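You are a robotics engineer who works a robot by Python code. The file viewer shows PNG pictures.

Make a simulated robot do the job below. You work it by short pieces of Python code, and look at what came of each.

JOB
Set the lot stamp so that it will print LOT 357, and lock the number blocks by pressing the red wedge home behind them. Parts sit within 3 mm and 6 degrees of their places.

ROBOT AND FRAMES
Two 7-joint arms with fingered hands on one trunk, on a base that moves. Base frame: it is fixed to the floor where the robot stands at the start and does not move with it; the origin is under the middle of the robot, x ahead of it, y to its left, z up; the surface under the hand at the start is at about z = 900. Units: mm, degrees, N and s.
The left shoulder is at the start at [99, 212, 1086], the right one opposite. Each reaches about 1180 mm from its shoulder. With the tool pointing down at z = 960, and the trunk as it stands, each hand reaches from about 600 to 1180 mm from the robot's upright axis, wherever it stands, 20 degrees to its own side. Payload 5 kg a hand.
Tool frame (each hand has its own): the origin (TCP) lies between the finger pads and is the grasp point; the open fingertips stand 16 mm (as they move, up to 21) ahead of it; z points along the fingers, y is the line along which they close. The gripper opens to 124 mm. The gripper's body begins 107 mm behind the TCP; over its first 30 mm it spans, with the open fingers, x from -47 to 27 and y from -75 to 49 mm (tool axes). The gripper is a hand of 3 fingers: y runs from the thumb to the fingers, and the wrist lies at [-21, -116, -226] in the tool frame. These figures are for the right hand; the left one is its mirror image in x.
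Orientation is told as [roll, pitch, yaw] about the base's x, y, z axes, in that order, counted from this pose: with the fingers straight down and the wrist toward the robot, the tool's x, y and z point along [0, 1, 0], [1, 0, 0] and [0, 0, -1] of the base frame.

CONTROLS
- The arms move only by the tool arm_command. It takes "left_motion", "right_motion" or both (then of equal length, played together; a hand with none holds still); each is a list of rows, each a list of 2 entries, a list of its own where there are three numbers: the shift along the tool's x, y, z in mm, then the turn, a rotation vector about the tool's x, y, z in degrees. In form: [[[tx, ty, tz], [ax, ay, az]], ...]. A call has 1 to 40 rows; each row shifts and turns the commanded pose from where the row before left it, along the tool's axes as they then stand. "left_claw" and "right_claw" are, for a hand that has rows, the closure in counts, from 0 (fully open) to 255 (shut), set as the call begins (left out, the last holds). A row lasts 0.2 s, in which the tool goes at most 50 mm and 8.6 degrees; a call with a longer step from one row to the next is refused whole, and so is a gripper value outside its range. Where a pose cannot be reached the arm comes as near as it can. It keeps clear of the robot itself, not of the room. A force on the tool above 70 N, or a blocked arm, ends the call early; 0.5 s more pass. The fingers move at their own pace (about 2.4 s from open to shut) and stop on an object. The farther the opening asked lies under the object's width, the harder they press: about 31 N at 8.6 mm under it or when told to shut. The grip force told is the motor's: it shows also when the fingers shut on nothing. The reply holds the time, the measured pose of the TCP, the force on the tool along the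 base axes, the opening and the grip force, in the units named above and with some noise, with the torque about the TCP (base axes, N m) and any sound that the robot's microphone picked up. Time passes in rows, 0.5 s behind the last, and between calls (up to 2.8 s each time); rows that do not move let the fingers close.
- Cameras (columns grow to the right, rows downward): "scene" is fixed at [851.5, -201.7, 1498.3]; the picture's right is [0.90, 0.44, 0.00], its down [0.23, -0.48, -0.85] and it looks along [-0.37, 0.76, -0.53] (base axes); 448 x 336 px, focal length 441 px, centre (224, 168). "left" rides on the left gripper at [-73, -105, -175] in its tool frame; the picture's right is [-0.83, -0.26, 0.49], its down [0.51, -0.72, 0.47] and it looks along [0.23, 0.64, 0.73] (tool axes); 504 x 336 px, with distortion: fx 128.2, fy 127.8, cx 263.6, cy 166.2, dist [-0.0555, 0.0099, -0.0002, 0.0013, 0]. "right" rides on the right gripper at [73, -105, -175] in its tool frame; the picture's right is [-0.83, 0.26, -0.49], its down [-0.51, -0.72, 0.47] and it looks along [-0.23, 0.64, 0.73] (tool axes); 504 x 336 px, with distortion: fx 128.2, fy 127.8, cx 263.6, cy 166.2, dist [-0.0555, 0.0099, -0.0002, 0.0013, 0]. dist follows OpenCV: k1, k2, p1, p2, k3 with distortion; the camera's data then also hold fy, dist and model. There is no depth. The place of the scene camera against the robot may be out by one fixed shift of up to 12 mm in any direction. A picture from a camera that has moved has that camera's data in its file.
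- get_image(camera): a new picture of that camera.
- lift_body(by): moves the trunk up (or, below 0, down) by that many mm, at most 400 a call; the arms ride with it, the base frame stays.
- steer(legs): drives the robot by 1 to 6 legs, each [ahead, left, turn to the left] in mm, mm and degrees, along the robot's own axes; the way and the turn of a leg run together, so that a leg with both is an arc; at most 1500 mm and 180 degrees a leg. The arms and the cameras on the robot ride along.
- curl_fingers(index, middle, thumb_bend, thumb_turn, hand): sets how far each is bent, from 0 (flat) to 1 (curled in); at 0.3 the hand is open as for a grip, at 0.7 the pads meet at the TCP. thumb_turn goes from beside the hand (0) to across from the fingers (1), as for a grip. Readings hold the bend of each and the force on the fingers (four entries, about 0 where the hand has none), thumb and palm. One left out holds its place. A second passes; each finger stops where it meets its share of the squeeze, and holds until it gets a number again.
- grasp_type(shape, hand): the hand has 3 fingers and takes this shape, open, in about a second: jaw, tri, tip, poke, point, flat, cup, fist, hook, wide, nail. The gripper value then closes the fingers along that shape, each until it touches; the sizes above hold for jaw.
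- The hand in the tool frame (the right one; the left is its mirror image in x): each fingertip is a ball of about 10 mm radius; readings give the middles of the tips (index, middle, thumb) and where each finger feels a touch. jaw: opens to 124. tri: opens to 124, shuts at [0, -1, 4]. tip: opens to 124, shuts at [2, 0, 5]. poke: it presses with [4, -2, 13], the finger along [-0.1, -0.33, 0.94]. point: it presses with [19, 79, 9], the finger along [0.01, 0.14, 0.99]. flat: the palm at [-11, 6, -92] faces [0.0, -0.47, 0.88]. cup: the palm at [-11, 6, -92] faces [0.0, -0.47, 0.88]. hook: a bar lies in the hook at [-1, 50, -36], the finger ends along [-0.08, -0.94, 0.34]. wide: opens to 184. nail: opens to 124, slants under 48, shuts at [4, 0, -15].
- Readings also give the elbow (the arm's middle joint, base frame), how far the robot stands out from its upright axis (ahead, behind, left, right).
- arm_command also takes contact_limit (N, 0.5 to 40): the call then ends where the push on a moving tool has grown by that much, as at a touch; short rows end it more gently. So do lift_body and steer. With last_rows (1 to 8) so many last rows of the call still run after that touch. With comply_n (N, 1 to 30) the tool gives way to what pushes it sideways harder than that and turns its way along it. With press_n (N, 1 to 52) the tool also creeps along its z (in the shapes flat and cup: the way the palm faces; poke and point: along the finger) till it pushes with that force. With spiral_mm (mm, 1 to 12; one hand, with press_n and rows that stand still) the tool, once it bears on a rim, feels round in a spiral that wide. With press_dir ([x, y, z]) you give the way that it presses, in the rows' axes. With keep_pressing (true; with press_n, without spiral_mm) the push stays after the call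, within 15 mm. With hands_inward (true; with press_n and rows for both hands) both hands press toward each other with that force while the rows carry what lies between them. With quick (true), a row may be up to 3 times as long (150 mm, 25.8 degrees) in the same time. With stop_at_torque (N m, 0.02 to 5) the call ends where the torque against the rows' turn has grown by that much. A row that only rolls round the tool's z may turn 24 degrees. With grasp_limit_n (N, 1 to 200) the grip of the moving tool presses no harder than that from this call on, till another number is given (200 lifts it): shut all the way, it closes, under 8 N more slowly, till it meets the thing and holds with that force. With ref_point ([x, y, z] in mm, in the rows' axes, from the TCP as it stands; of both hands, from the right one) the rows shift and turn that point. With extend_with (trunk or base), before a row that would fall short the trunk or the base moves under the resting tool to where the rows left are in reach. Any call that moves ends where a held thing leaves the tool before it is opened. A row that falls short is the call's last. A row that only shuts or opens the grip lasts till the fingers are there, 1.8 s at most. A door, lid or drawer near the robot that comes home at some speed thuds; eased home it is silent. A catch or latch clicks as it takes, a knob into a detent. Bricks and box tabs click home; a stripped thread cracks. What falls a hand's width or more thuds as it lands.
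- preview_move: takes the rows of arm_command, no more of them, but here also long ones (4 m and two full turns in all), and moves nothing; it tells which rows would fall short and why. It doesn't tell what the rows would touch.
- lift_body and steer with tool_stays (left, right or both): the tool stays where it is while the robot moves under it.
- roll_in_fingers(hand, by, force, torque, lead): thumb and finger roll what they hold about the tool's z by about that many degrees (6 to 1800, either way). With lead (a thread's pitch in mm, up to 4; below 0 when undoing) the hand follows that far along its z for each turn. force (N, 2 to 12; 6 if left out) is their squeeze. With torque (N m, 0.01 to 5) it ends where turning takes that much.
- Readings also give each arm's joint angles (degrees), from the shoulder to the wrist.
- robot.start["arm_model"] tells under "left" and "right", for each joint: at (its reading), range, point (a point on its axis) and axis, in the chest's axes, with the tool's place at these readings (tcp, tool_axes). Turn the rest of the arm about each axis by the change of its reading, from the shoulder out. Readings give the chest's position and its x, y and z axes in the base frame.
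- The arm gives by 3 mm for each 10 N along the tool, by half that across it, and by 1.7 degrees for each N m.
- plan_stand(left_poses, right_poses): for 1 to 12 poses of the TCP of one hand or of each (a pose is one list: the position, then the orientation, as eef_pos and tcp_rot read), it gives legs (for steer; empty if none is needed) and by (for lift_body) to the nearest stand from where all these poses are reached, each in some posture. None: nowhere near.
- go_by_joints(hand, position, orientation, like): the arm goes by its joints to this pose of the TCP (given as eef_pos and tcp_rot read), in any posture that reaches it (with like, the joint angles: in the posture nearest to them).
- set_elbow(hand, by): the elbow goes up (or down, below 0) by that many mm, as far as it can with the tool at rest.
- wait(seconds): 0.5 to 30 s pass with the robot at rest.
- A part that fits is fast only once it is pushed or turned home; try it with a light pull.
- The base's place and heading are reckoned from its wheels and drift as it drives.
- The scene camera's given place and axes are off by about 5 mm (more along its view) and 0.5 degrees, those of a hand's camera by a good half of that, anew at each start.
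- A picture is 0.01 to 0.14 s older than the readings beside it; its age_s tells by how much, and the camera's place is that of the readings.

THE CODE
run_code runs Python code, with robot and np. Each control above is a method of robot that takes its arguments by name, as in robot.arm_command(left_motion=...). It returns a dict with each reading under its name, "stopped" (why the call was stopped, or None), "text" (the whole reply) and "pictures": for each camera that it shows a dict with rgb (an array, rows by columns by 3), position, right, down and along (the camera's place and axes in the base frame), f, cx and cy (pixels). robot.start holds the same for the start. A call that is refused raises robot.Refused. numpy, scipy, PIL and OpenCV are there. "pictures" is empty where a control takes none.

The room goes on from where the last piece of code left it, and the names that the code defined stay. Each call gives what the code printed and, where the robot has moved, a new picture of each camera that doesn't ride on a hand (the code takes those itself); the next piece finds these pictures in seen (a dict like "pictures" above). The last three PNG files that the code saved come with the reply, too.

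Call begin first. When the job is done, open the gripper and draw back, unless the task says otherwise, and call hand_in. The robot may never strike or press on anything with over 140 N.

Request:
begin()

```text
The code runs in /workdir/runs/start0.
time_s: 0.0
left_eef_pos: [548.5, 592.9, 1191.7]
left_tcp_rot: [0.0, 0.0, 0.0]
left_wrist_force: [-0.1, -0.1, 0.1]
left_moment: [-0.02, -0.01, 0.01]
left_width: 123.8
left_grasp_force: 0.1
left_shape: jaw
left_bend: [0.3, 0.3, 0.3, 0.97]
left_finger forces: [0.0, 0.1, 0.0, 0.0, 0.1, 0.1]
left_fingertips: [[-9.3, 71.1, 4.1], [16.5, 71.6, 4.7], [-0.7, -71.5, 1.9]]
left_joint angles: [44.8, 89.6, 36.4, 104.8, 91.7, -97.8, 14.7]
left_elbow: [124.6, 690.8, 1108.7]
right_eef_pos: [595.4, 83.1, 1125.0]
right_tcp_rot: [0.0, 0.0, 0.0]
right_wrist_force: [-0.5, 0.2, -0.1]
right_moment: [-0.01, -0.03, 0.01]
right_width: 123.8
right_grasp_force: 0.0
right_shape: jaw
right_bend: [0.3, 0.3, 0.3, 0.97]
right_finger forces: [0.0, 0.0, 0.0, 0.0, 0.0, 0.0]
right_fingertips: [[8.9, 71.5, 4.3], [-16.0, 72.0, 5.1], [-0.2, -72.2, 1.8]]
right_joint angles: [136.1, 19.5, -63.9, 117.7, 73.2, -115.2, 88.5]
right_elbow: [548.8, -340.8, 1181.6]
trunk travel left (down, up): [-275.0, 288.0]
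robot x, y, heading: [0.9, 1.1, 0.1]
stands out: [691.0, 297.0, 761.0, 424.0]
chest position: [83.9, 0.3, 1098.3]
chest axes: [[0.8074, 0.0, -0.59], [0.0, 1.0, 0.0], [0.59, 0.0, 0.8074]]
at 0 s; pictures: scene
```

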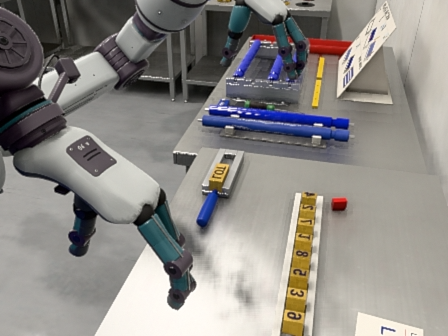

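```python
from PIL import Image
import cv2, json
print(robot.start.keys())
def save(p,name,s=2):
    im=Image.fromarray(p['rgb']); im=im.resize((im.width*s,im.height*s),Image.LANCZOS); im.save(name)
for c in ['scene','left','right']:
    r=robot.get_image(camera=c)
    p=r['pictures'][c]
    print(c,{k:v for k,v in p.items() if k!='rgb'})
    save(p,c+'.png',3)
print(robot.start['arm_model'])
```

```text
dict_keys(['stopped', 'text', 'time_s', 'left_eef_pos', 'left_tcp_rot', 'left_wrist_force', 'left_moment', 'left_width', 'left_grasp_force', 'left_shape', 'left_bend', 'left_finger forces', 'left_fingertips', 'left_joint angles', 'left_elbow', 'right_eef_pos', 'right_tcp_rot', 'right_wrist_force', 'right_moment', 'right_width', 'right_grasp_force', 'right_shape', 'right_bend', 'right_finger forces', 'right_fingertips', 'right_joint angles', 'right_elbow', 'trunk travel left (down, up)', 'robot x, y, heading', 'stands out', 'chest position', 'chest axes', 'pictures', 'arm_model'])
scene {'position': array([ 851.5, -201.7, 1498.3]), 'right': array([0.8983, 0.4393, 0.    ]), 'down': array([ 0.2345, -0.4794, -0.8457]), 'along': array([-0.3715,  0.7597, -0.5337]), 'f': 441.3, 'cx': 224.0, 'cy': 168.0, 'age_s': 0.102}
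left {'position': array([ 444.3,  519.6, 1366.5]), 'right': array([-0.2625, -0.83  , -0.4923]), 'down': array([-0.721 ,  0.5077, -0.4715]), 'along': array([ 0.6412,  0.2312, -0.7317]), 'f': 128.2, 'cx': 263.6, 'cy': 166.2, 'fy': 127.8, 'dist': array([-0.0555,  0.0099, -0.0002,  0.0013,  0.    ]), 'model': 'radial', 'age_s': 0.084}
right {'position': array([ 489.2,  157.2, 1300. ]), 'right': array([ 0.2624, -0.8301,  0.4921]), 'down': array([-0.7211, -0.5077, -0.4716]), 'along': array([ 0.6413, -0.231 , -0.7317]), 'f': 128.2, 'cx': 263.6, 'cy': 166.2, 'fy': 127.8, 'dist': array([-0.0555,  0.0099, -0.0002,  0.0013,  0.    ]), 'model': 'radial', 'age_s': 0.093}
{'left': {'at': [44.77, 89.6, 36.39, 104.76, 91.7, -97.82, 14.67], 'range': [[-66.0, 170.0], [-23.0, 147.0], [-147.0, 147.0], [2.0, 144.0], [-164.0, 164.0], [-115.0, 115.0], [-172.0, 172.0]], 'point': [[20.0, 127.9, 0.0], [20.0, 211.7, 0.0], [20.7, 355.2, -0.7], [27.9, 690.3, 33.1], [50.3, 689.6, 177.2], [94.5, 614.3, 464.5], [147.2, 614.3, 448.5]], 'axis': [[0.0, -1.0, 0.0], [0.71, 0.0, 0.7042], [-0.0049, -1.0, 0.005], [0.9881, -0.0056, -0.1537], [-0.1474, 0.2508, -0.9568], [-0.0733, -0.9674, -0.2423], [-0.9571, 0.0, 0.2897]], 'slides': [False, False, False, False, False, False, False], 'tcp': [321.1, 592.9, 350.7], 'tool_axes': [[-0.0001, 1.0, -0.0001], [0.8074, 0.0001, 0.59], [0.59, 0.0, -0.8074]]}, 'right': {'at': [136.1, 19.5, -63.91, 117.68, 73.23, -115.16, 88.51], 'range': [[-66.0, 170.0], [-23.0, 147.0], [-147.0, 147.0], [2.0, 144.0], [-164.0, 164.0], [-115.0, 115.0], [-172.0, 172.0]], 'point': [[20.0, -128.0, 0.0], [20.0, -211.7, 0.0], [113.8, -259.6, 97.5], [328.8, -341.0, 343.7], [291.2, -209.6, 394.6], [171.0, 62.1, 438.3], [223.7, 62.1, 422.4]], 'axis': [[0.0, -1.0, 0.0], [0.7206, 0.0, -0.6934], [0.6536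, -0.3338, 0.6793], [-0.7489, -0.4145, 0.517], [-0.4002, 0.9048, 0.1457], [0.2896, -0.026, 0.9568], [0.9571, 0.0, -0.2897]], 'slides': [False, False, False, False, False, False, False], 'tcp': [397.6, 83.4, 324.6], 'tool_axes': [[0.0, 1.0, 0.0], [0.8074, 0.0, 0.5901], [0.5901, 0.0, -0.8074]]}}
at 0 s; pictures: scene.png, left.png, right.png
```

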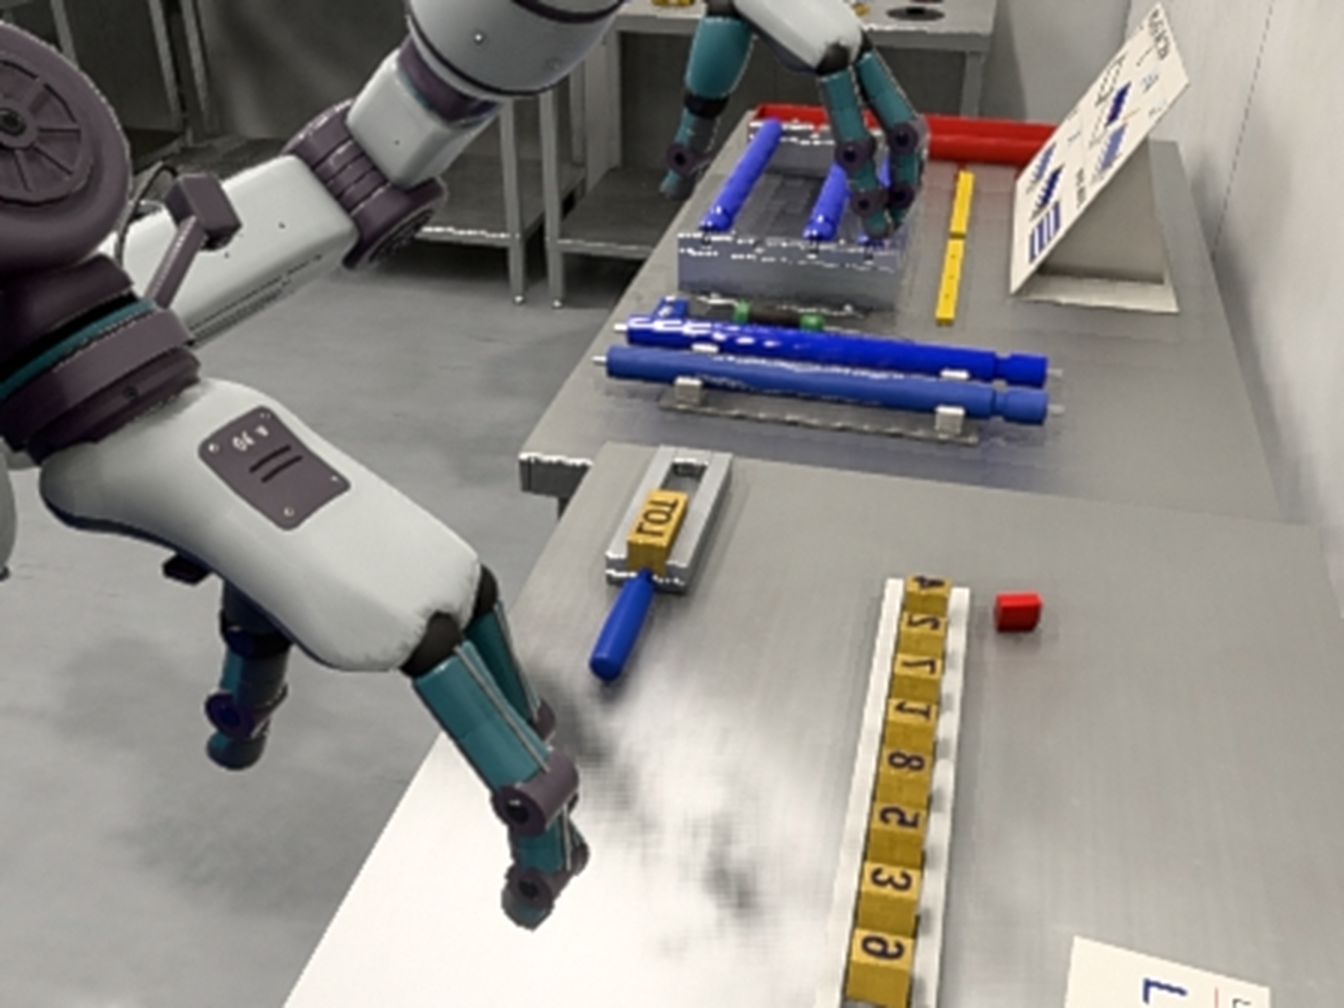

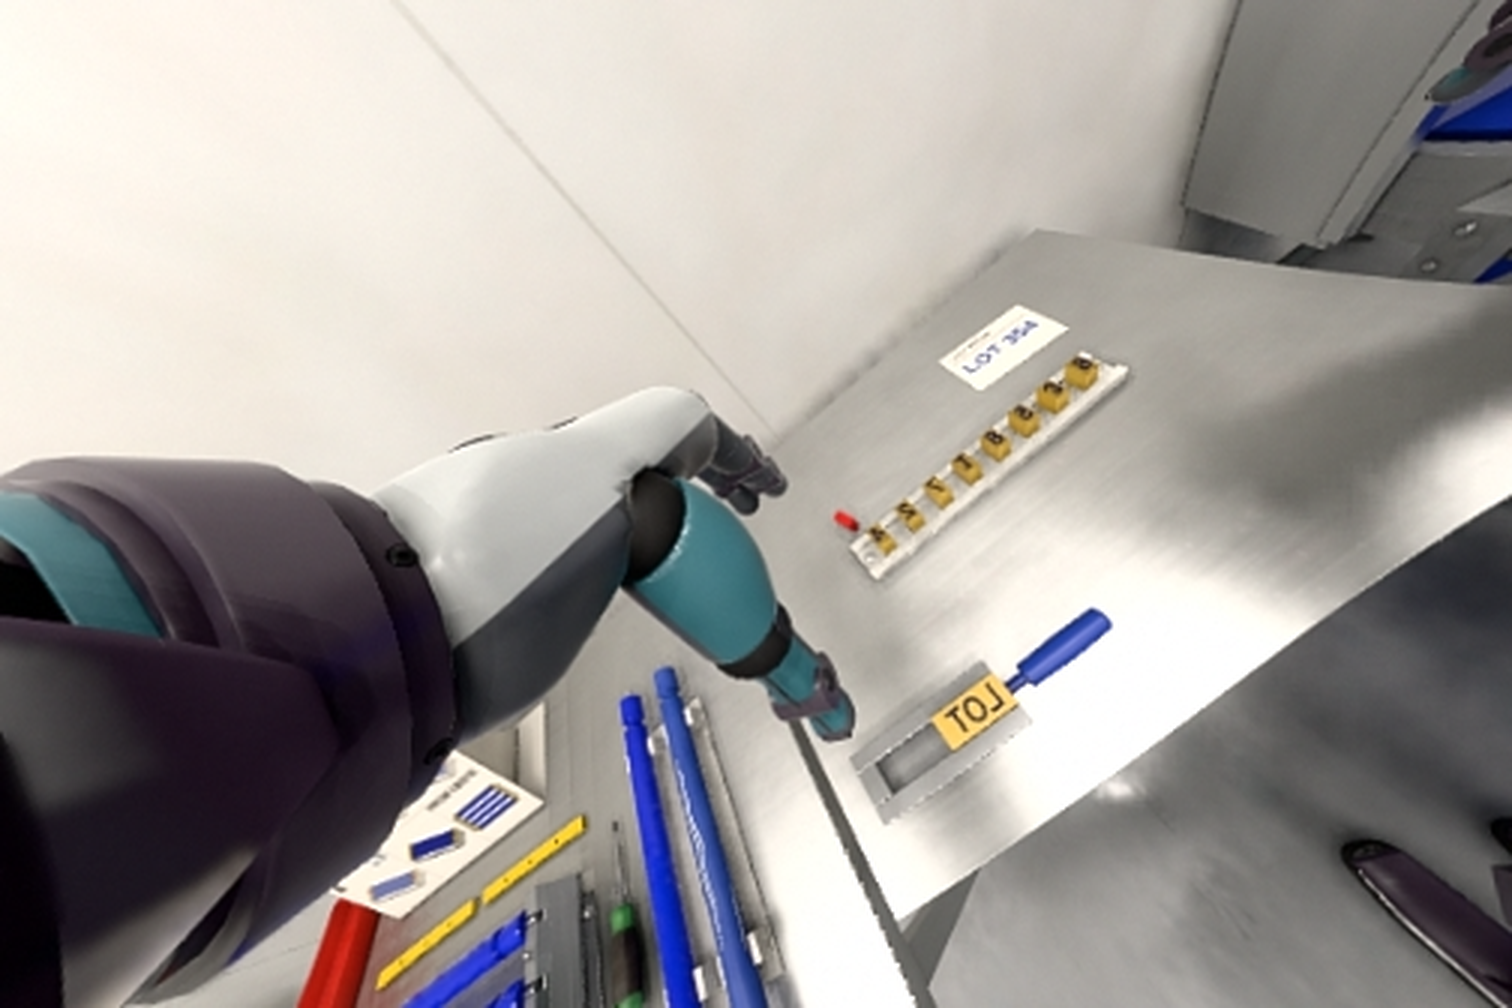

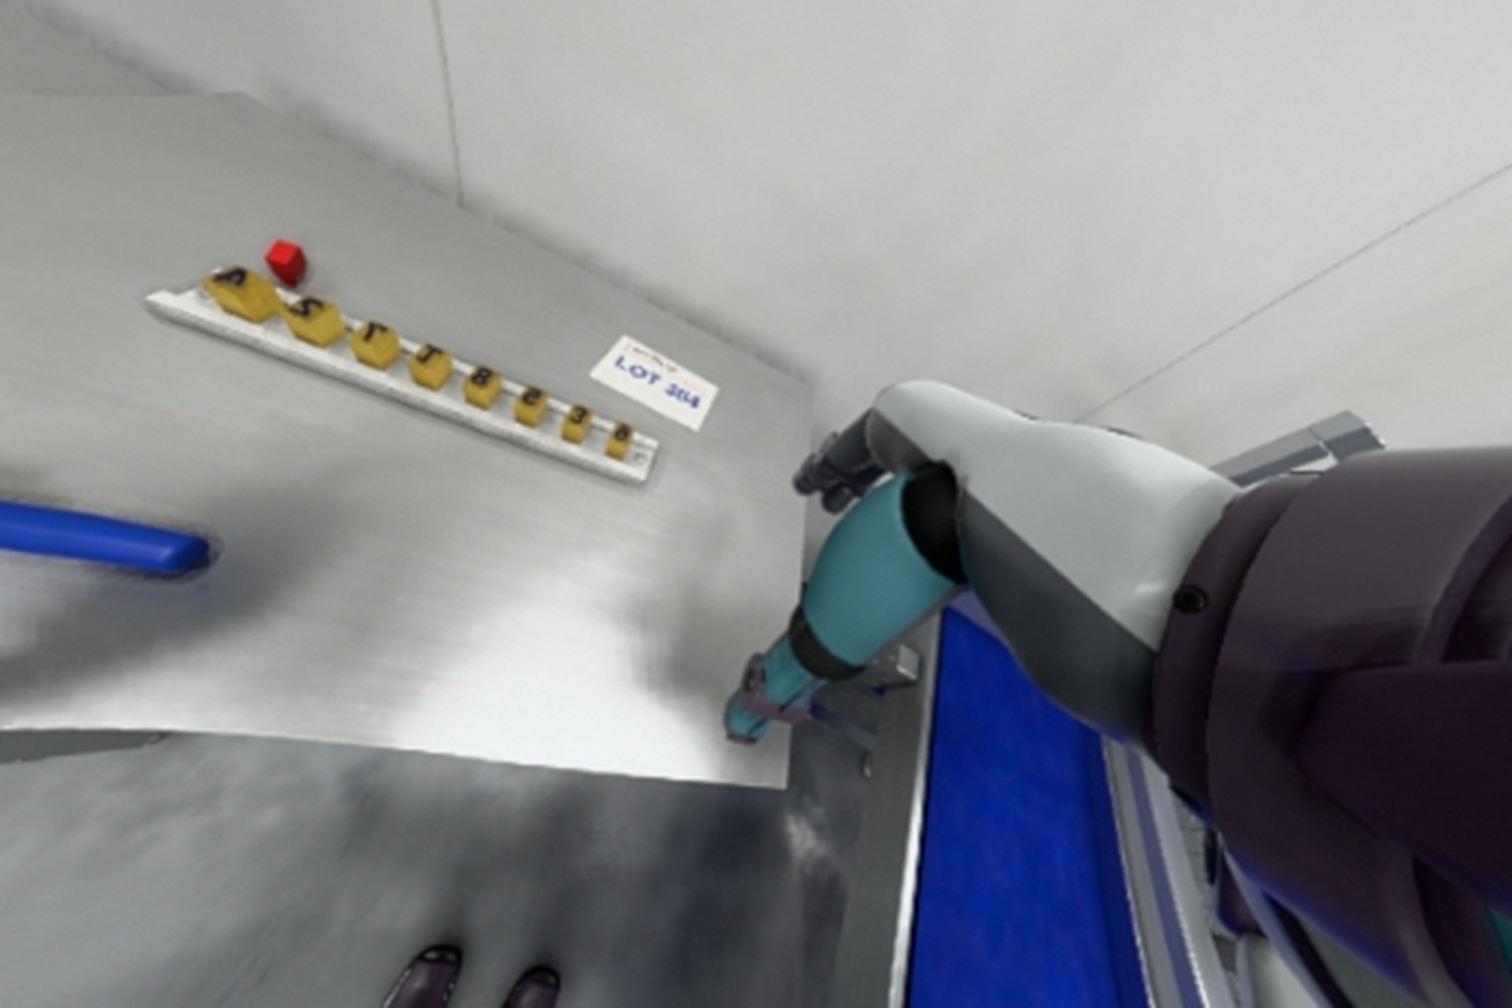

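```python
from scipy.spatial.transform import Rotation as Rot
def pic(c):
    return robot.get_image(camera=c)['pictures'][c]
def KD(p):
    K=np.array([[p['f'],0,p['cx']],[0,p.get('fy',p['f']),p['cy']],[0,0,1.]])
    return K,np.array(p.get('dist',np.zeros(5)),float)
def Rc(p): return np.array([p['right'],p['down'],p['along']],float)
def proj(p,X):
    X=np.atleast_2d(np.array(X,float)); c=(X-p['position'])@Rc(p).T
    K,D=KD(p)
    x=c[:,0]/c[:,2]; y=c[:,1]/c[:,2]; r2=x*x+y*y
    k=1+D[0]*r2+D[1]*r2*r2+D[4]*r2**3
    xd=x*k+2*D[2]*x*y+D[3]*(r2+2*x*x); yd=y*k+D[2]*(r2+2*y*y)+2*D[3]*x*y
    uv=np.stack([K[0,0]*xd+K[0,2],K[1,1]*yd+K[1,2]],1)
    uv[c[:,2]<=0]=-1e4
    return uv
def ray(p,uv):
    K,D=KD(p)
    n=cv2.undistortPointsIter(np.array(uv,float).reshape(-1,1,2),K,D,None,None,(cv2.TERM_CRITERIA_COUNT|cv2.TERM_CRITERIA_EPS,100,1e-9)).reshape(-1,2)[0]
    d=Rc(p).T@np.array([n[0],n[1],1]); return d/np.linalg.norm(d)
def onz(p,uv,z):
    d=ray(p,uv); return p['position']+d*(z-p['position'][2])/d[2]
def tri(obs):
    A=np.zeros((3,3));b=np.zeros(3)
    for p,uv in obs:
        d=ray(p,uv);M=np.eye(3)-np.outer(d,d);A+=M;b+=M@p['position']
    X=np.linalg.solve(A,b)
    return X,[np.round(proj(p,X)[0]-uv,1) for p,uv in obs]
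def ortho(p,x0,x1,y0,y1,z,s=4,grid=0):
    # picture: up = +x, left = +y
    xs=np.arange(x1,x0,-1/s); ys=np.arange(y1,y0,-1/s)
    Y,X=np.meshgrid(ys,xs)
    uv=proj(p,np.stack([X.ravel(),Y.ravel(),np.full(X.size,z)],1)).astype(np.float32)
    im=cv2.remap(p['rgb'],uv[:,0].reshape(X.shape),uv[:,1].reshape(X.shape),cv2.INTER_CUBIC)
    im=np.ascontiguousarray(im)
    if grid:
        for x in np.arange(np.ceil(x0/grid)*grid,x1,grid):
            r=int((x1-x)*s); cv2.line(im,(0,r),(12,r),(255,0,0),1); cv2.putText(im,'%d'%x,(14,r+4),0,0.4,(255,0,0),1)
        for y in np.arange(np.ceil(y0/grid)*grid,y1,grid):
            c=int((y1-y)*s); cv2.line(im,(c,0),(c,12),(255,0,0),1); cv2.putText(im,'%d'%y,(c-10,24),0,0.4,(255,0,0),1)
        for x in np.arange(np.ceil(x0/grid)*grid,x1,grid):
            for y in np.arange(np.ceil(y0/grid)*grid,y1,grid):
                cv2.circle(im,(int((y1-y)*s),int((x1-x)*s)),1,(0,255,0),-1)
    return im
P0={c:pic(c) for c in ['scene','left','right']}
S,L,Rr=P0['scene'],P0['left'],P0['right']
f=lambda *a:(np.array(a)-1)/3
print('wedge',tri([(S,f(1018,608)),(L,f(846,520)),(Rr,f(286,260))]))
print('8',tri([(S,f(906,762)),(L,f(994,438)),(Rr,f(483,377))]))
print('3',tri([(S,f(890,880)),(L,f(1052,390)),(Rr,f(579,414))]))
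print('7',tri([(S,f(918,666)),(L,f(936,485)),(Rr,f(375,331))]))
print('O',tri([(S,f(660,514)),(L,f(975,707))]))
print('handle',tri([(S,f(606,665)),(L,f(1100,620)),(Rr,f(195,552))]))
Image.fromarray(ortho(S,450,950,0,650,925,2,50)).save('a.png')
Image.fromarray(ortho(L,450,950,0,650,925,2,50)).save('b.png')
Image.fromarray(ortho(Rr,450,950,0,650,925,2,50)).save('c.png')
```

```text
wedge (array([740.36659347, 592.35851397, 929.79445216]), [array([0.9, 0.1]), array([0.7, 0.3]), array([-0.8, -0.8])])
8 (array([722.74320778, 383.69219054, 950.21773653]), [array([1.9, 0.2]), array([1. , 0.1]), array([-0.9, -0.2])])
3 (array([742.70702168, 295.81119197, 948.23409787]), [array([ 2.6, -0.3]), array([ 1.1, -0.2]), array([-0.7,  0.4])])
7 (array([703.72194109, 470.27584786, 953.5170963 ]), [array([ 2.1, -0.1]), array([1., 0.]), array([-1.3, -0.1])])
O (array([477.10735023, 552.58311679, 959.70925644]), [array([ 2.1, -0.3]), array([1.8, 1.3])])
handle (array([506.33357622, 414.80441251, 921.35628963]), [array([3.2, 1. ]), array([2.2, 0.2]), array([-4.3,  0.6])])
at 0 s; pictures: a.png, b.png, c.png
```

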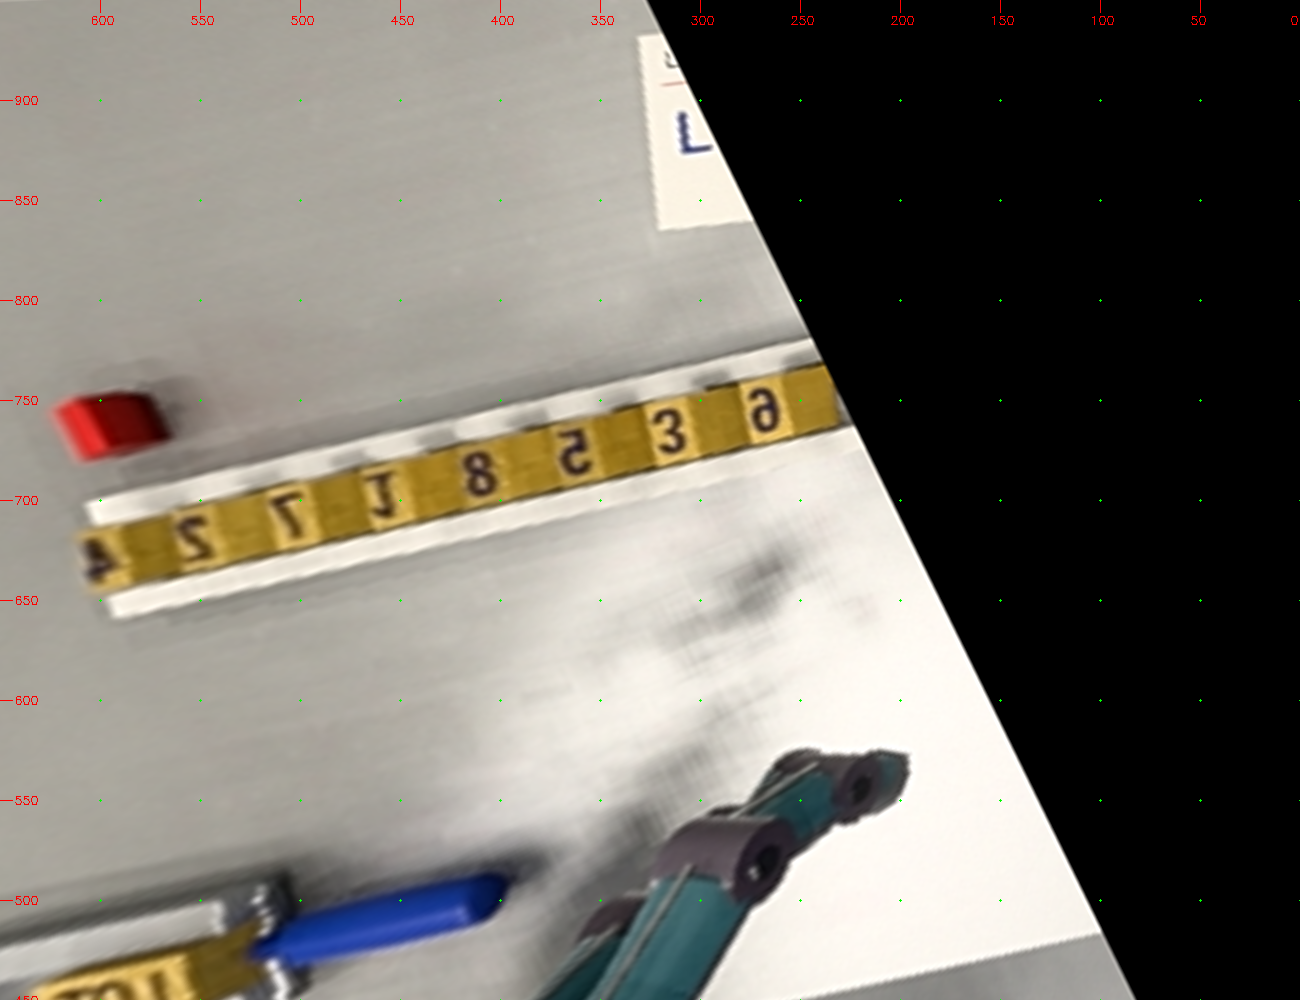

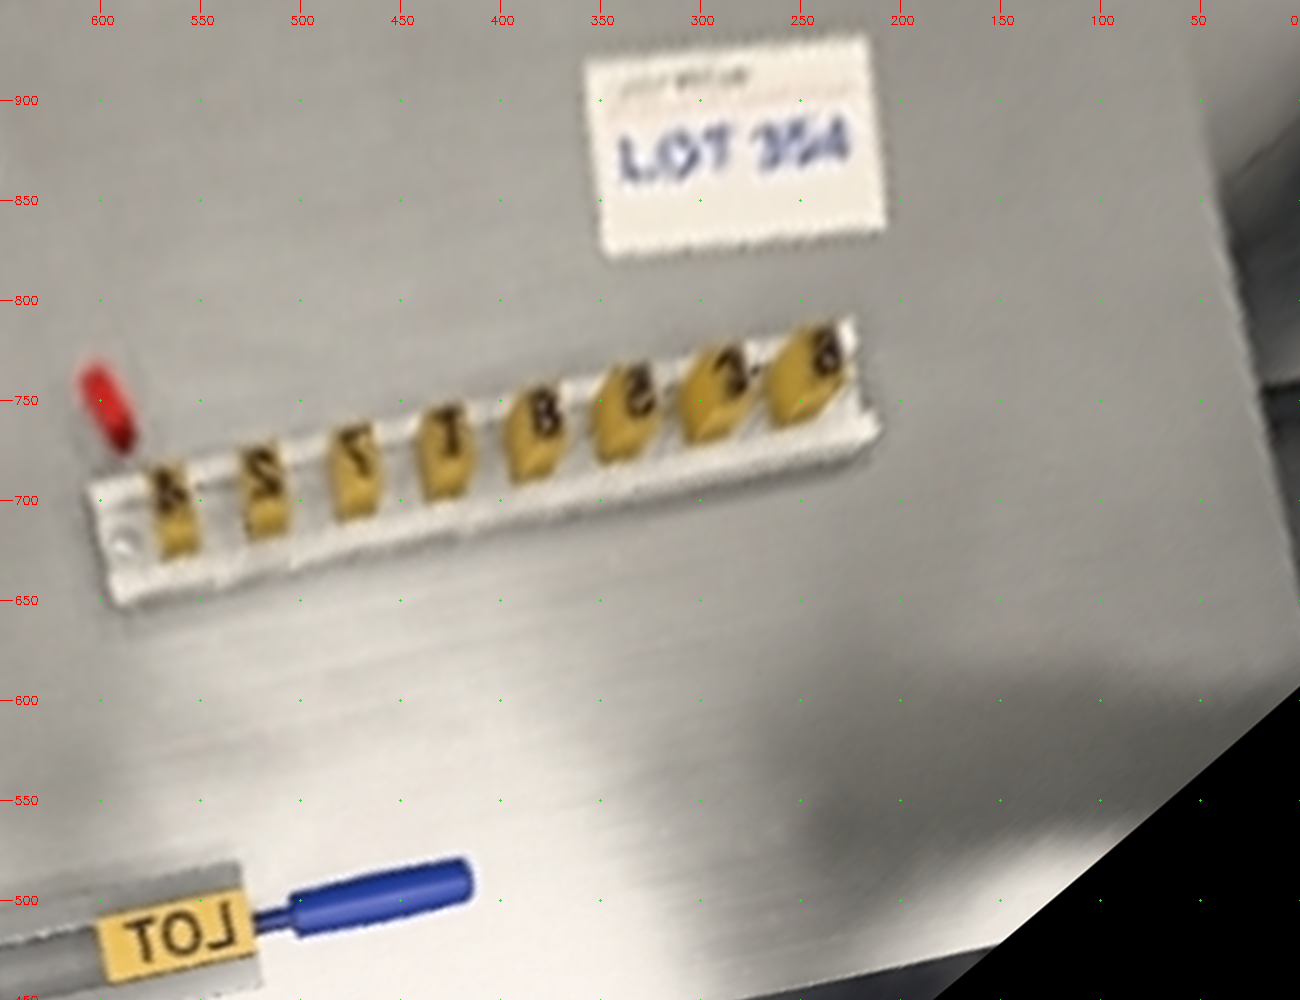

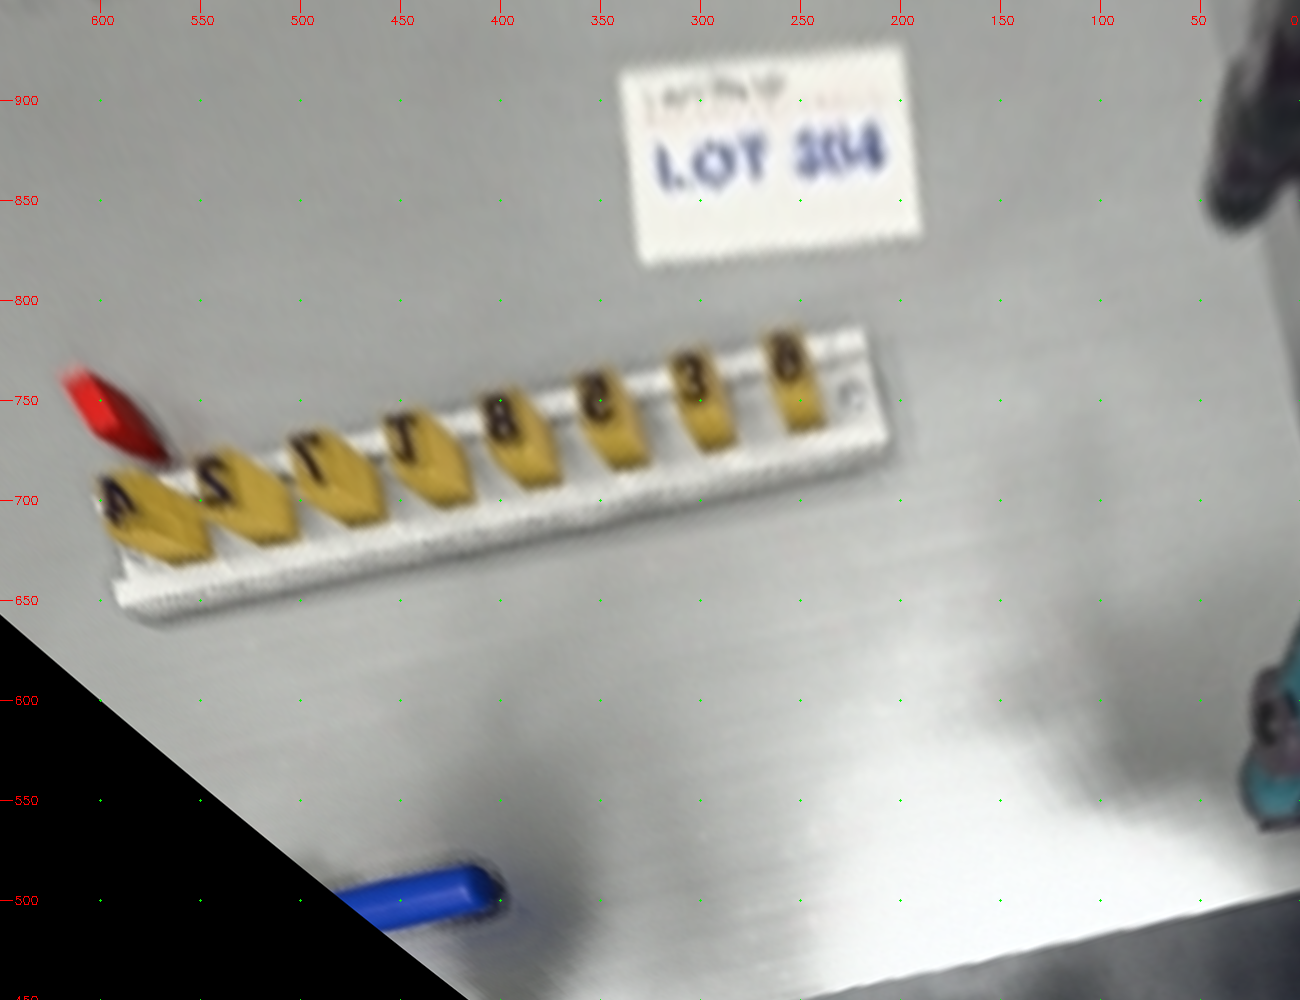

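```python
R0=np.array([[0,1,0],[1,0,0],[0,0,-1.]]).T
def RM(rpy): return Rot.from_euler('xyz',rpy,degrees=True).as_matrix()@R0
def RPY(R): return Rot.from_matrix(R@R0.T).as_euler('xyz',degrees=True)
last={}
def st(r=None):
    global last
    last=r if r is not None else robot.wait(seconds=0.5)
    return last
def show(r=None,h='left'):
    r=r or last
    print('t',r['time_s'],'stop',r['stopped'],'pos',r[h+'_eef_pos'],'rot',r[h+'_tcp_rot'],'F',r[h+'_wrist_force'],'M',r[h+'_moment'],'w',r[h+'_width'],'g',r[h+'_grasp_force'])
def rows_between(p0,Ra,p1,Rb,step=30,astep=6,n=None):
    p0=np.array(p0,float);p1=np.array(p1,float)
    rv=Rot.from_matrix(Ra.T@Rb).as_rotvec()
    if n is None: n=max(1,int(np.ceil(max(np.linalg.norm(p1-p0)/step,np.degrees(np.linalg.norm(rv))/astep))))
    rows=[];R=Ra.copy();dR=Rot.from_rotvec(rv/n).as_matrix()
    for i in range(n):
        rows.append([(R.T@((p1-p0)/n)).tolist(),np.degrees(rv/n).tolist()]);R=R@dR
    return rows
def pose(h='left',r=None):
    r=r or last
    return np.array(r[h+'_eef_pos'],float),RM(r[h+'_tcp_rot'])
def prev(p,rpy,h='left'):
    p0,Ra=pose(h)
    r=robot.preview_move(**{h+'_motion':rows_between(p0,Ra,p,RM(rpy),step=50,astep=8.5)})
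    return r['text']
def move(p,rpy,h='left',step=30,astep=6,claw=None,quiet=False,**kw):
    p0,Ra=pose(h)
    rows=rows_between(p0,Ra,p,RM(rpy),step,astep)
    for i in range(0,len(rows),40):
        a={h+'_motion':rows[i:i+40]}
        if claw is not None:a[h+'_claw']=claw
        r=st(robot.arm_command(**a,**kw))
        if r['stopped']:break
    if not quiet: show(r,h)
    return r
r=st(robot.grasp_type(shape='tip',hand='left'));print(r['text'])
for p,y in [((742,296,1000),12),((742,296,1000),102),((742,296,1000),-78),((742,296,1000),179),((465,615,1000),12),((465,615,1000),-78),((465,615,1000),102),((465,615,1000),179),((620,450,1000),102),((620,450,1000),-78)]:
    print(p,y,prev(p,[0,0,y]))
```

```text
time_s: 0.9
left_eef_pos: [548.5, 593.0, 1191.7]
left_tcp_rot: [0.0, 0.0, 0.0]
left_wrist_force: [0.4, 0.5, -0.1]
left_moment: [0.0, 0.03, -0.02]
left_width: 118.8
left_grasp_force: 0.1
left_shape: tip
left_bend: [0.32, 0.9, 0.3, 0.97]
left_finger forces: [0.0, 0.0, 0.0, 0.0, 0.1, 0.0]
left_fingertips: [[-0.5, 66.5, 3.7], [13.3, -3.8, -50.0], [-0.7, -71.5, 1.9]]
left_joint angles: [44.8, 89.6, 36.4, 104.8, 91.7, -97.8, 14.7]
left_elbow: [124.6, 690.8, 1108.7]
right_eef_pos: [595.4, 83.1, 1125.0]
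right_tcp_rot: [0.0, 0.0, 0.0]
right_wrist_force: [-0.1, -1.1, 0.2]
right_moment: [0.03, 0.0, -0.04]
right_width: 123.7
right_grasp_force: 0.0
right_shape: jaw
right_bend: [0.3, 0.3, 0.3, 0.97]
right_finger forces: [0.0, 0.1, 0.0, 0.1, 0.0, 0.0]
right_fingertips: [[8.9, 71.5, 4.3], [-16.0, 72.0, 5.1], [-0.2, -72.2, 1.8]]
right_joint angles: [136.1, 19.5, -63.9, 117.7, 73.2, -115.2, 88.5]
right_elbow: [548.8, -340.8, 1181.6]
trunk travel left (down, up): [-275.0, 288.0]
robot x, y, heading: [0.9, 1.1, 0.1]
stands out: [691.0, 297.0, 761.0, 424.0]
chest position: [83.9, 0.3, 1098.3]
chest axes: [[0.8074, 0.0, -0.59], [0.0, 1.0, 0.0], [0.59, 0.0, 0.8074]]
(742, 296, 1000) 12 every row is in reach
left fingertips at the last pose, as now bent (base frame): [[808.0, 309.0, 996.0], [736.0, 308.0, 1051.0], [672.0, 281.0, 998.0]]
(742, 296, 1000) 102 every row is in reach
left fingertips at the last pose, as now bent (base frame): [[730.0, 362.0, 997.0], [731.0, 289.0, 1052.0], [758.0, 226.0, 999.0]]
(742, 296, 1000) -78 every row is in reach
left fingertips at the last pose, as now bent (base frame): [[755.0, 230.0, 996.0], [754.0, 303.0, 1051.0], [728.0, 366.0, 998.0]]
(742, 296, 1000) 179 left hand would fall short: row 18, 19, 20, 21, 22 (row 18: joint 2, 7 at its end (1 is at the shoulder); short by 7.0 mm and 3.0 degrees; another posture of the arm reaches the last pose; with extend_with the robot looks for a place from which the rows are in reach)
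left fingertips at the last pose, as now bent (base frame): [[676.0, 298.0, 996.0], [746.0, 283.0, 1051.0], [815.0, 295.0, 998.0]]
(465, 615, 1000) 12 every row is in reach
left fingertips at the last pose, as now bent (base frame): [[531.0, 628.0, 996.0], [459.0, 627.0, 1051.0], [395.0, 600.0, 998.0]]
(465, 615, 1000) -78 every row is in reach
left fingertips at the last pose, as now bent (base frame): [[479.0, 549.0, 996.0], [478.0, 622.0, 1051.0], [451.0, 685.0, 998.0]]
(465, 615, 1000) 102 left hand would fall short: row 10, 11, 12, 13 (row 10: joint 1, 6 at its end (1 is at the shoulder); short by 5.0 mm and 3.0 degrees; another posture of the arm reaches the last pose; with extend_with the robot looks for a place from which the rows are in reach)
left fingertips at the last pose, as now bent (base frame): [[453.0, 681.0, 997.0], [454.0, 609.0, 1052.0], [481.0, 545.0, 999.0]]
(465, 615, 1000) 179 left hand would fall short: row 7, 8, 9, 10, 11, 12, 13, 14, 15, 16, 17, 18, 19, 20, 21, 22 (row 7: joint 6 at its end (1 is at the shoulder); short by 5.0 mm and 4.0 degrees; another posture of the arm reaches the last pose; with extend_with the robot looks for a place from which the rows are in reach)
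left fingertips at the last pose, as now bent (base frame): [[398.0, 617.0, 996.0], [469.0, 602.0, 1051.0], [537.0, 614.0, 998.0]]
(620, 450, 1000) 102 every row is in reach
left fingertips at the last pose, as now bent (base frame): [[607.0, 516.0, 997.0], [609.0, 443.0, 1052.0], [635.0, 379.0, 999.0]]
(620, 450, 1000) -78 every row is in reach
left fingertips at the last pose, as now bent (base frame): [[633.0, 384.0, 996.0], [632.0, 456.0, 1051.0], [605.0, 520.0, 998.0]]
at 1 s; pictures: scene
```

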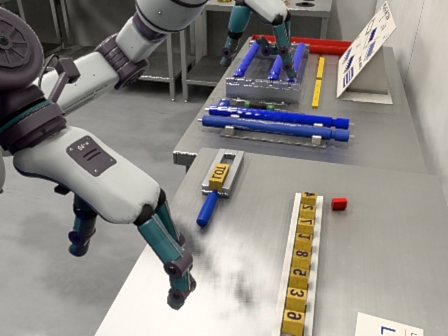

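```python
shots=[]
def snap(h='left',tag=''):
    r=robot.get_image(camera=h); p=r['pictures'][h]; p['tag']=tag; p['cam']=h
    if h!='scene':
        p['tcp']=np.array(r.get(h+'_eef_pos',last[h+'_eef_pos']));p['rpy']=np.array(r.get(h+'_tcp_rot',last[h+'_tcp_rot']))
    shots.append(p); return p
r=move((520,570,1030),[0,0,12],claw=140)
print(r['left_fingertips'],r['left_joint angles'],r['left_elbow'])
st(robot.wait(seconds=0.6));show()
p=snap(tag='h1');save(p,'a.png',3)
Image.fromarray(ortho(p,400,560,480,720,935,5,20)).save('b.png')
```

```text
t 2.6 stop None pos [520.8, 571.4, 1030.2] rot [-0.2, -0.1, 11.8] F [0.1, -0.3, -0.5] M [0.0, 0.01, -0.02] w 57.1 g 0.0
[[-0.2, 36.5, 4.7], [12.8, -3.3, -56.8], [-0.1, -39.8, 4.0]] [30.5, 69.3, 47.6, 123.7, 72.3, -103.3, 26.0] [109.6, 666.1, 939.5]
t 3.2 stop None pos [520.4, 571.2, 1030.1] rot [-0.2, 0.0, 11.8] F [-0.4, -0.5, 0.1] M [0.01, 0.01, -0.02] w 57.0 g 0.1
at 3 s; pictures: scene, a.png, b.png
```

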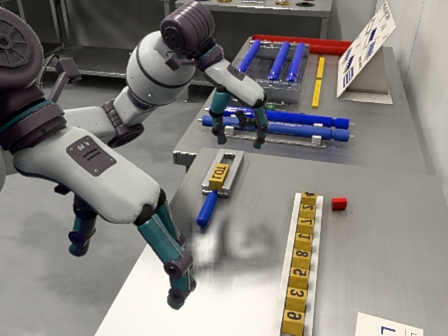

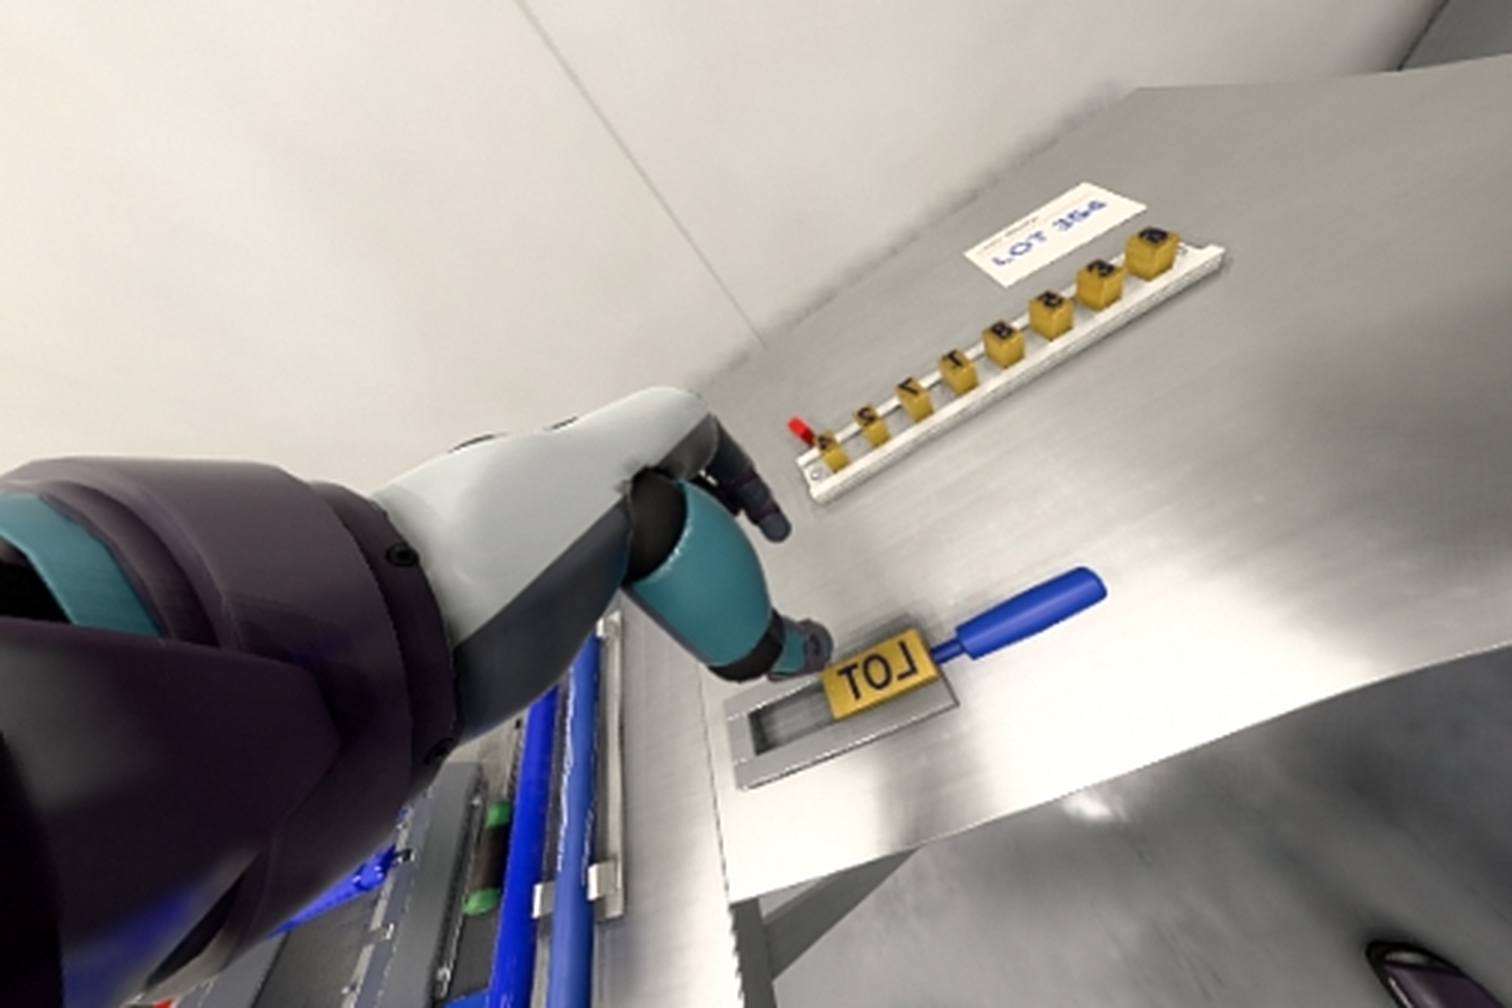

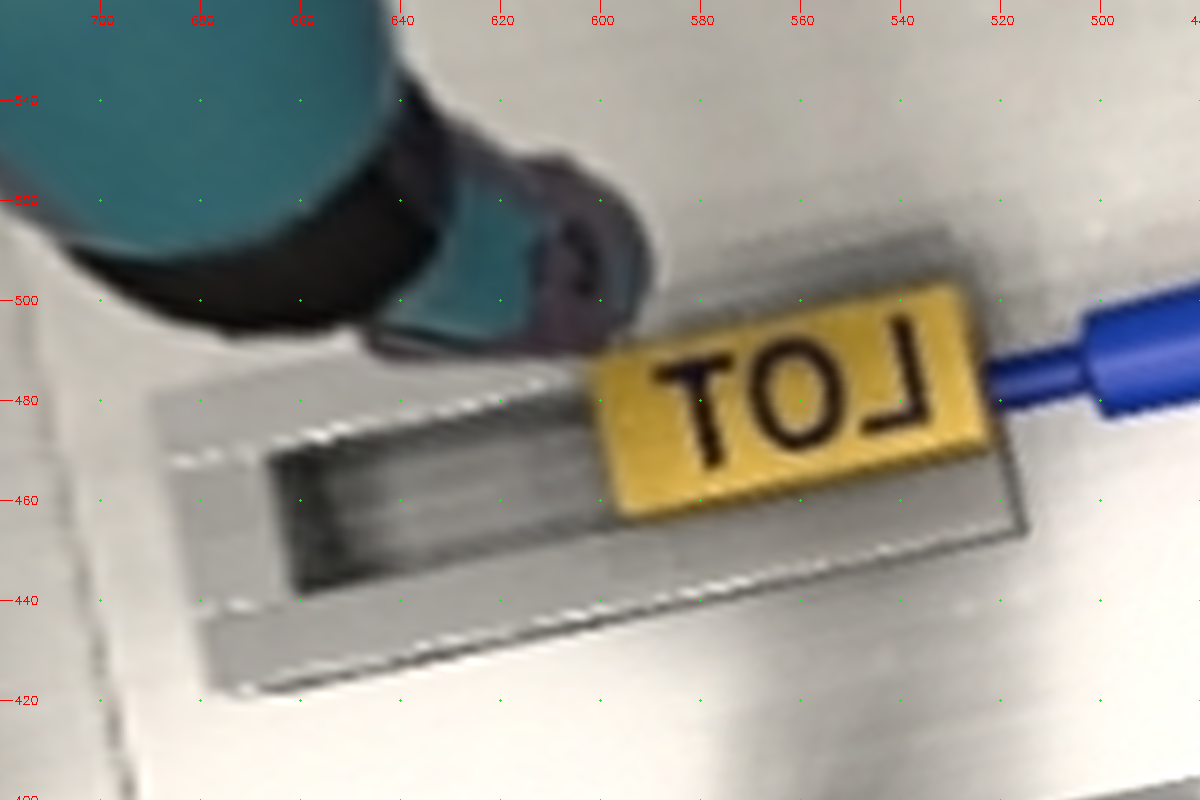

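```python
r=st(robot.lift_body(by=120,tool_stays='left'));print(r['text'])
```

```text
time_s: 5.7
left_eef_pos: [520.8, 569.8, 1028.9]
left_tcp_rot: [-0.2, 0.1, 11.6]
left_wrist_force: [-0.2, 0.6, 0.4]
left_moment: [-0.04, -0.01, 0.01]
left_width: 57.0
left_grasp_force: 0.0
left_shape: tip
left_bend: [0.51, 0.93, 0.51, 1.0]
left_finger forces: [0.1, 0.0, 0.0, 0.1, 0.0, 0.0]
left_fingertips: [[0.3, 38.1, 5.0], [12.8, -3.7, -56.9], [-0.4, -39.4, 3.5]]
left_joint angles: [20.8, 58.5, 41.5, 125.7, 60.8, -97.2, 21.3]
left_elbow: [68.8, 632.7, 971.3]
right_eef_pos: [595.5, 83.0, 1243.3]
right_tcp_rot: [0.0, 0.1, 0.0]
right_wrist_force: [0.4, -0.2, -0.5]
right_moment: [-0.01, -0.02, -0.01]
right_width: 123.7
right_grasp_force: 0.0
right_shape: jaw
right_bend: [0.3, 0.3, 0.3, 0.97]
right_finger forces: [0.0, 0.1, 0.0, 0.0, 0.0, 0.0]
right_fingertips: [[8.9, 71.5, 4.3], [-16.0, 72.0, 5.1], [-0.2, -72.2, 1.8]]
right_joint angles: [128.9, 19.2, -63.2, 115.2, 71.3, -115.2, 85.4]
right_elbow: [535.4, -340.5, 1288.9]
trunk travel left (down, up): [-395.0, 168.0]
robot x, y, heading: [0.9, 1.1, 0.1]
stands out: [691.0, 272.0, 717.0, 422.0]
chest position: [61.7, 0.0, 1210.9]
chest axes: [[0.8664, 0.0001, -0.4994], [0.0, 1.0, 0.0001], [0.4994, -0.0001, 0.8664]]
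at 6 s; pictures: scene
```

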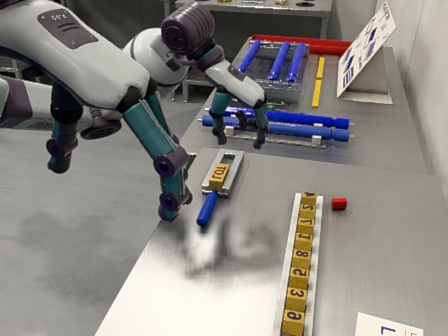

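```python
print(prev((560,-90,1243),[0,0,0],'right'))
r=move((560,-90,1243),[0,0,0],'right');print(r['right_elbow'],r['right_joint angles'])
def view(p,yaw,tag,rp=(0,0)):
    r=move(p,[rp[0],rp[1],yaw],quiet=True); r=st(robot.wait(seconds=0.5)); show(); print('  elbow',r['left_elbow'],r['left_joint angles'])
    return snap(tag=tag)
p1=view((570,690,1010),12,'h2')
p2=view((600,600,1000),12,'h3')
p3=view((780,660,1000),12,'w1')
save(p1,'a.png',3);save(p2,'b.png',3);save(p3,'c.png',3)
```

```text
every row is in reach
right fingertips at the last pose, as now bent (base frame): [[631.0, -80.0, 1241.0], [632.0, -105.0, 1240.0], [488.0, -89.0, 1243.0]]
t 7.8 stop None pos [559.8, -90.9, 1245.7] rot [0.0, 0.0, 0.0] F [0.1, -0.7, -0.4] M [0.0, 0.0, -0.01] w 123.7 g 0.2
[402.6, -534.0, 1342.7] [142.2, 46.3, -73.6, 128.6, 85.4, -100.6, 80.4]
t 9.9 stop None pos [569.2, 691.4, 1010.8] rot [0.4, -0.2, 12.2] F [-0.2, 0.1, 0.3] M [-0.01, 0.0, 0.01] w 57.0 g 0.0
  elbow [84.1, 645.1, 992.8] [23.1, 62.1, 38.8, 107.2, 61.0, -88.4, 8.8]
t 11.7 stop None pos [599.8, 599.8, 1000.3] rot [-0.2, 0.3, 12.3] F [0.3, 0.2, -0.6] M [0.01, -0.01, -0.03] w 57.0 g 0.1
  elbow [99.7, 649.7, 1006.0] [27.2, 64.4, 27.4, 114.6, 59.1, -87.2, 21.7]
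t 14.1 stop None pos [782.0, 659.5, 1001.3] rot [0.0, 0.0, 11.7] F [0.1, -0.5, 0.6] M [-0.03, -0.02, 0.02] w 57.0 g 0.0
  elbow [265.5, 625.4, 1039.3] [70.6, 60.6, -11.7, 83.6, 54.1, -80.9, 10.7]
at 14 s; pictures: scene, a.png, b.png, c.png
```

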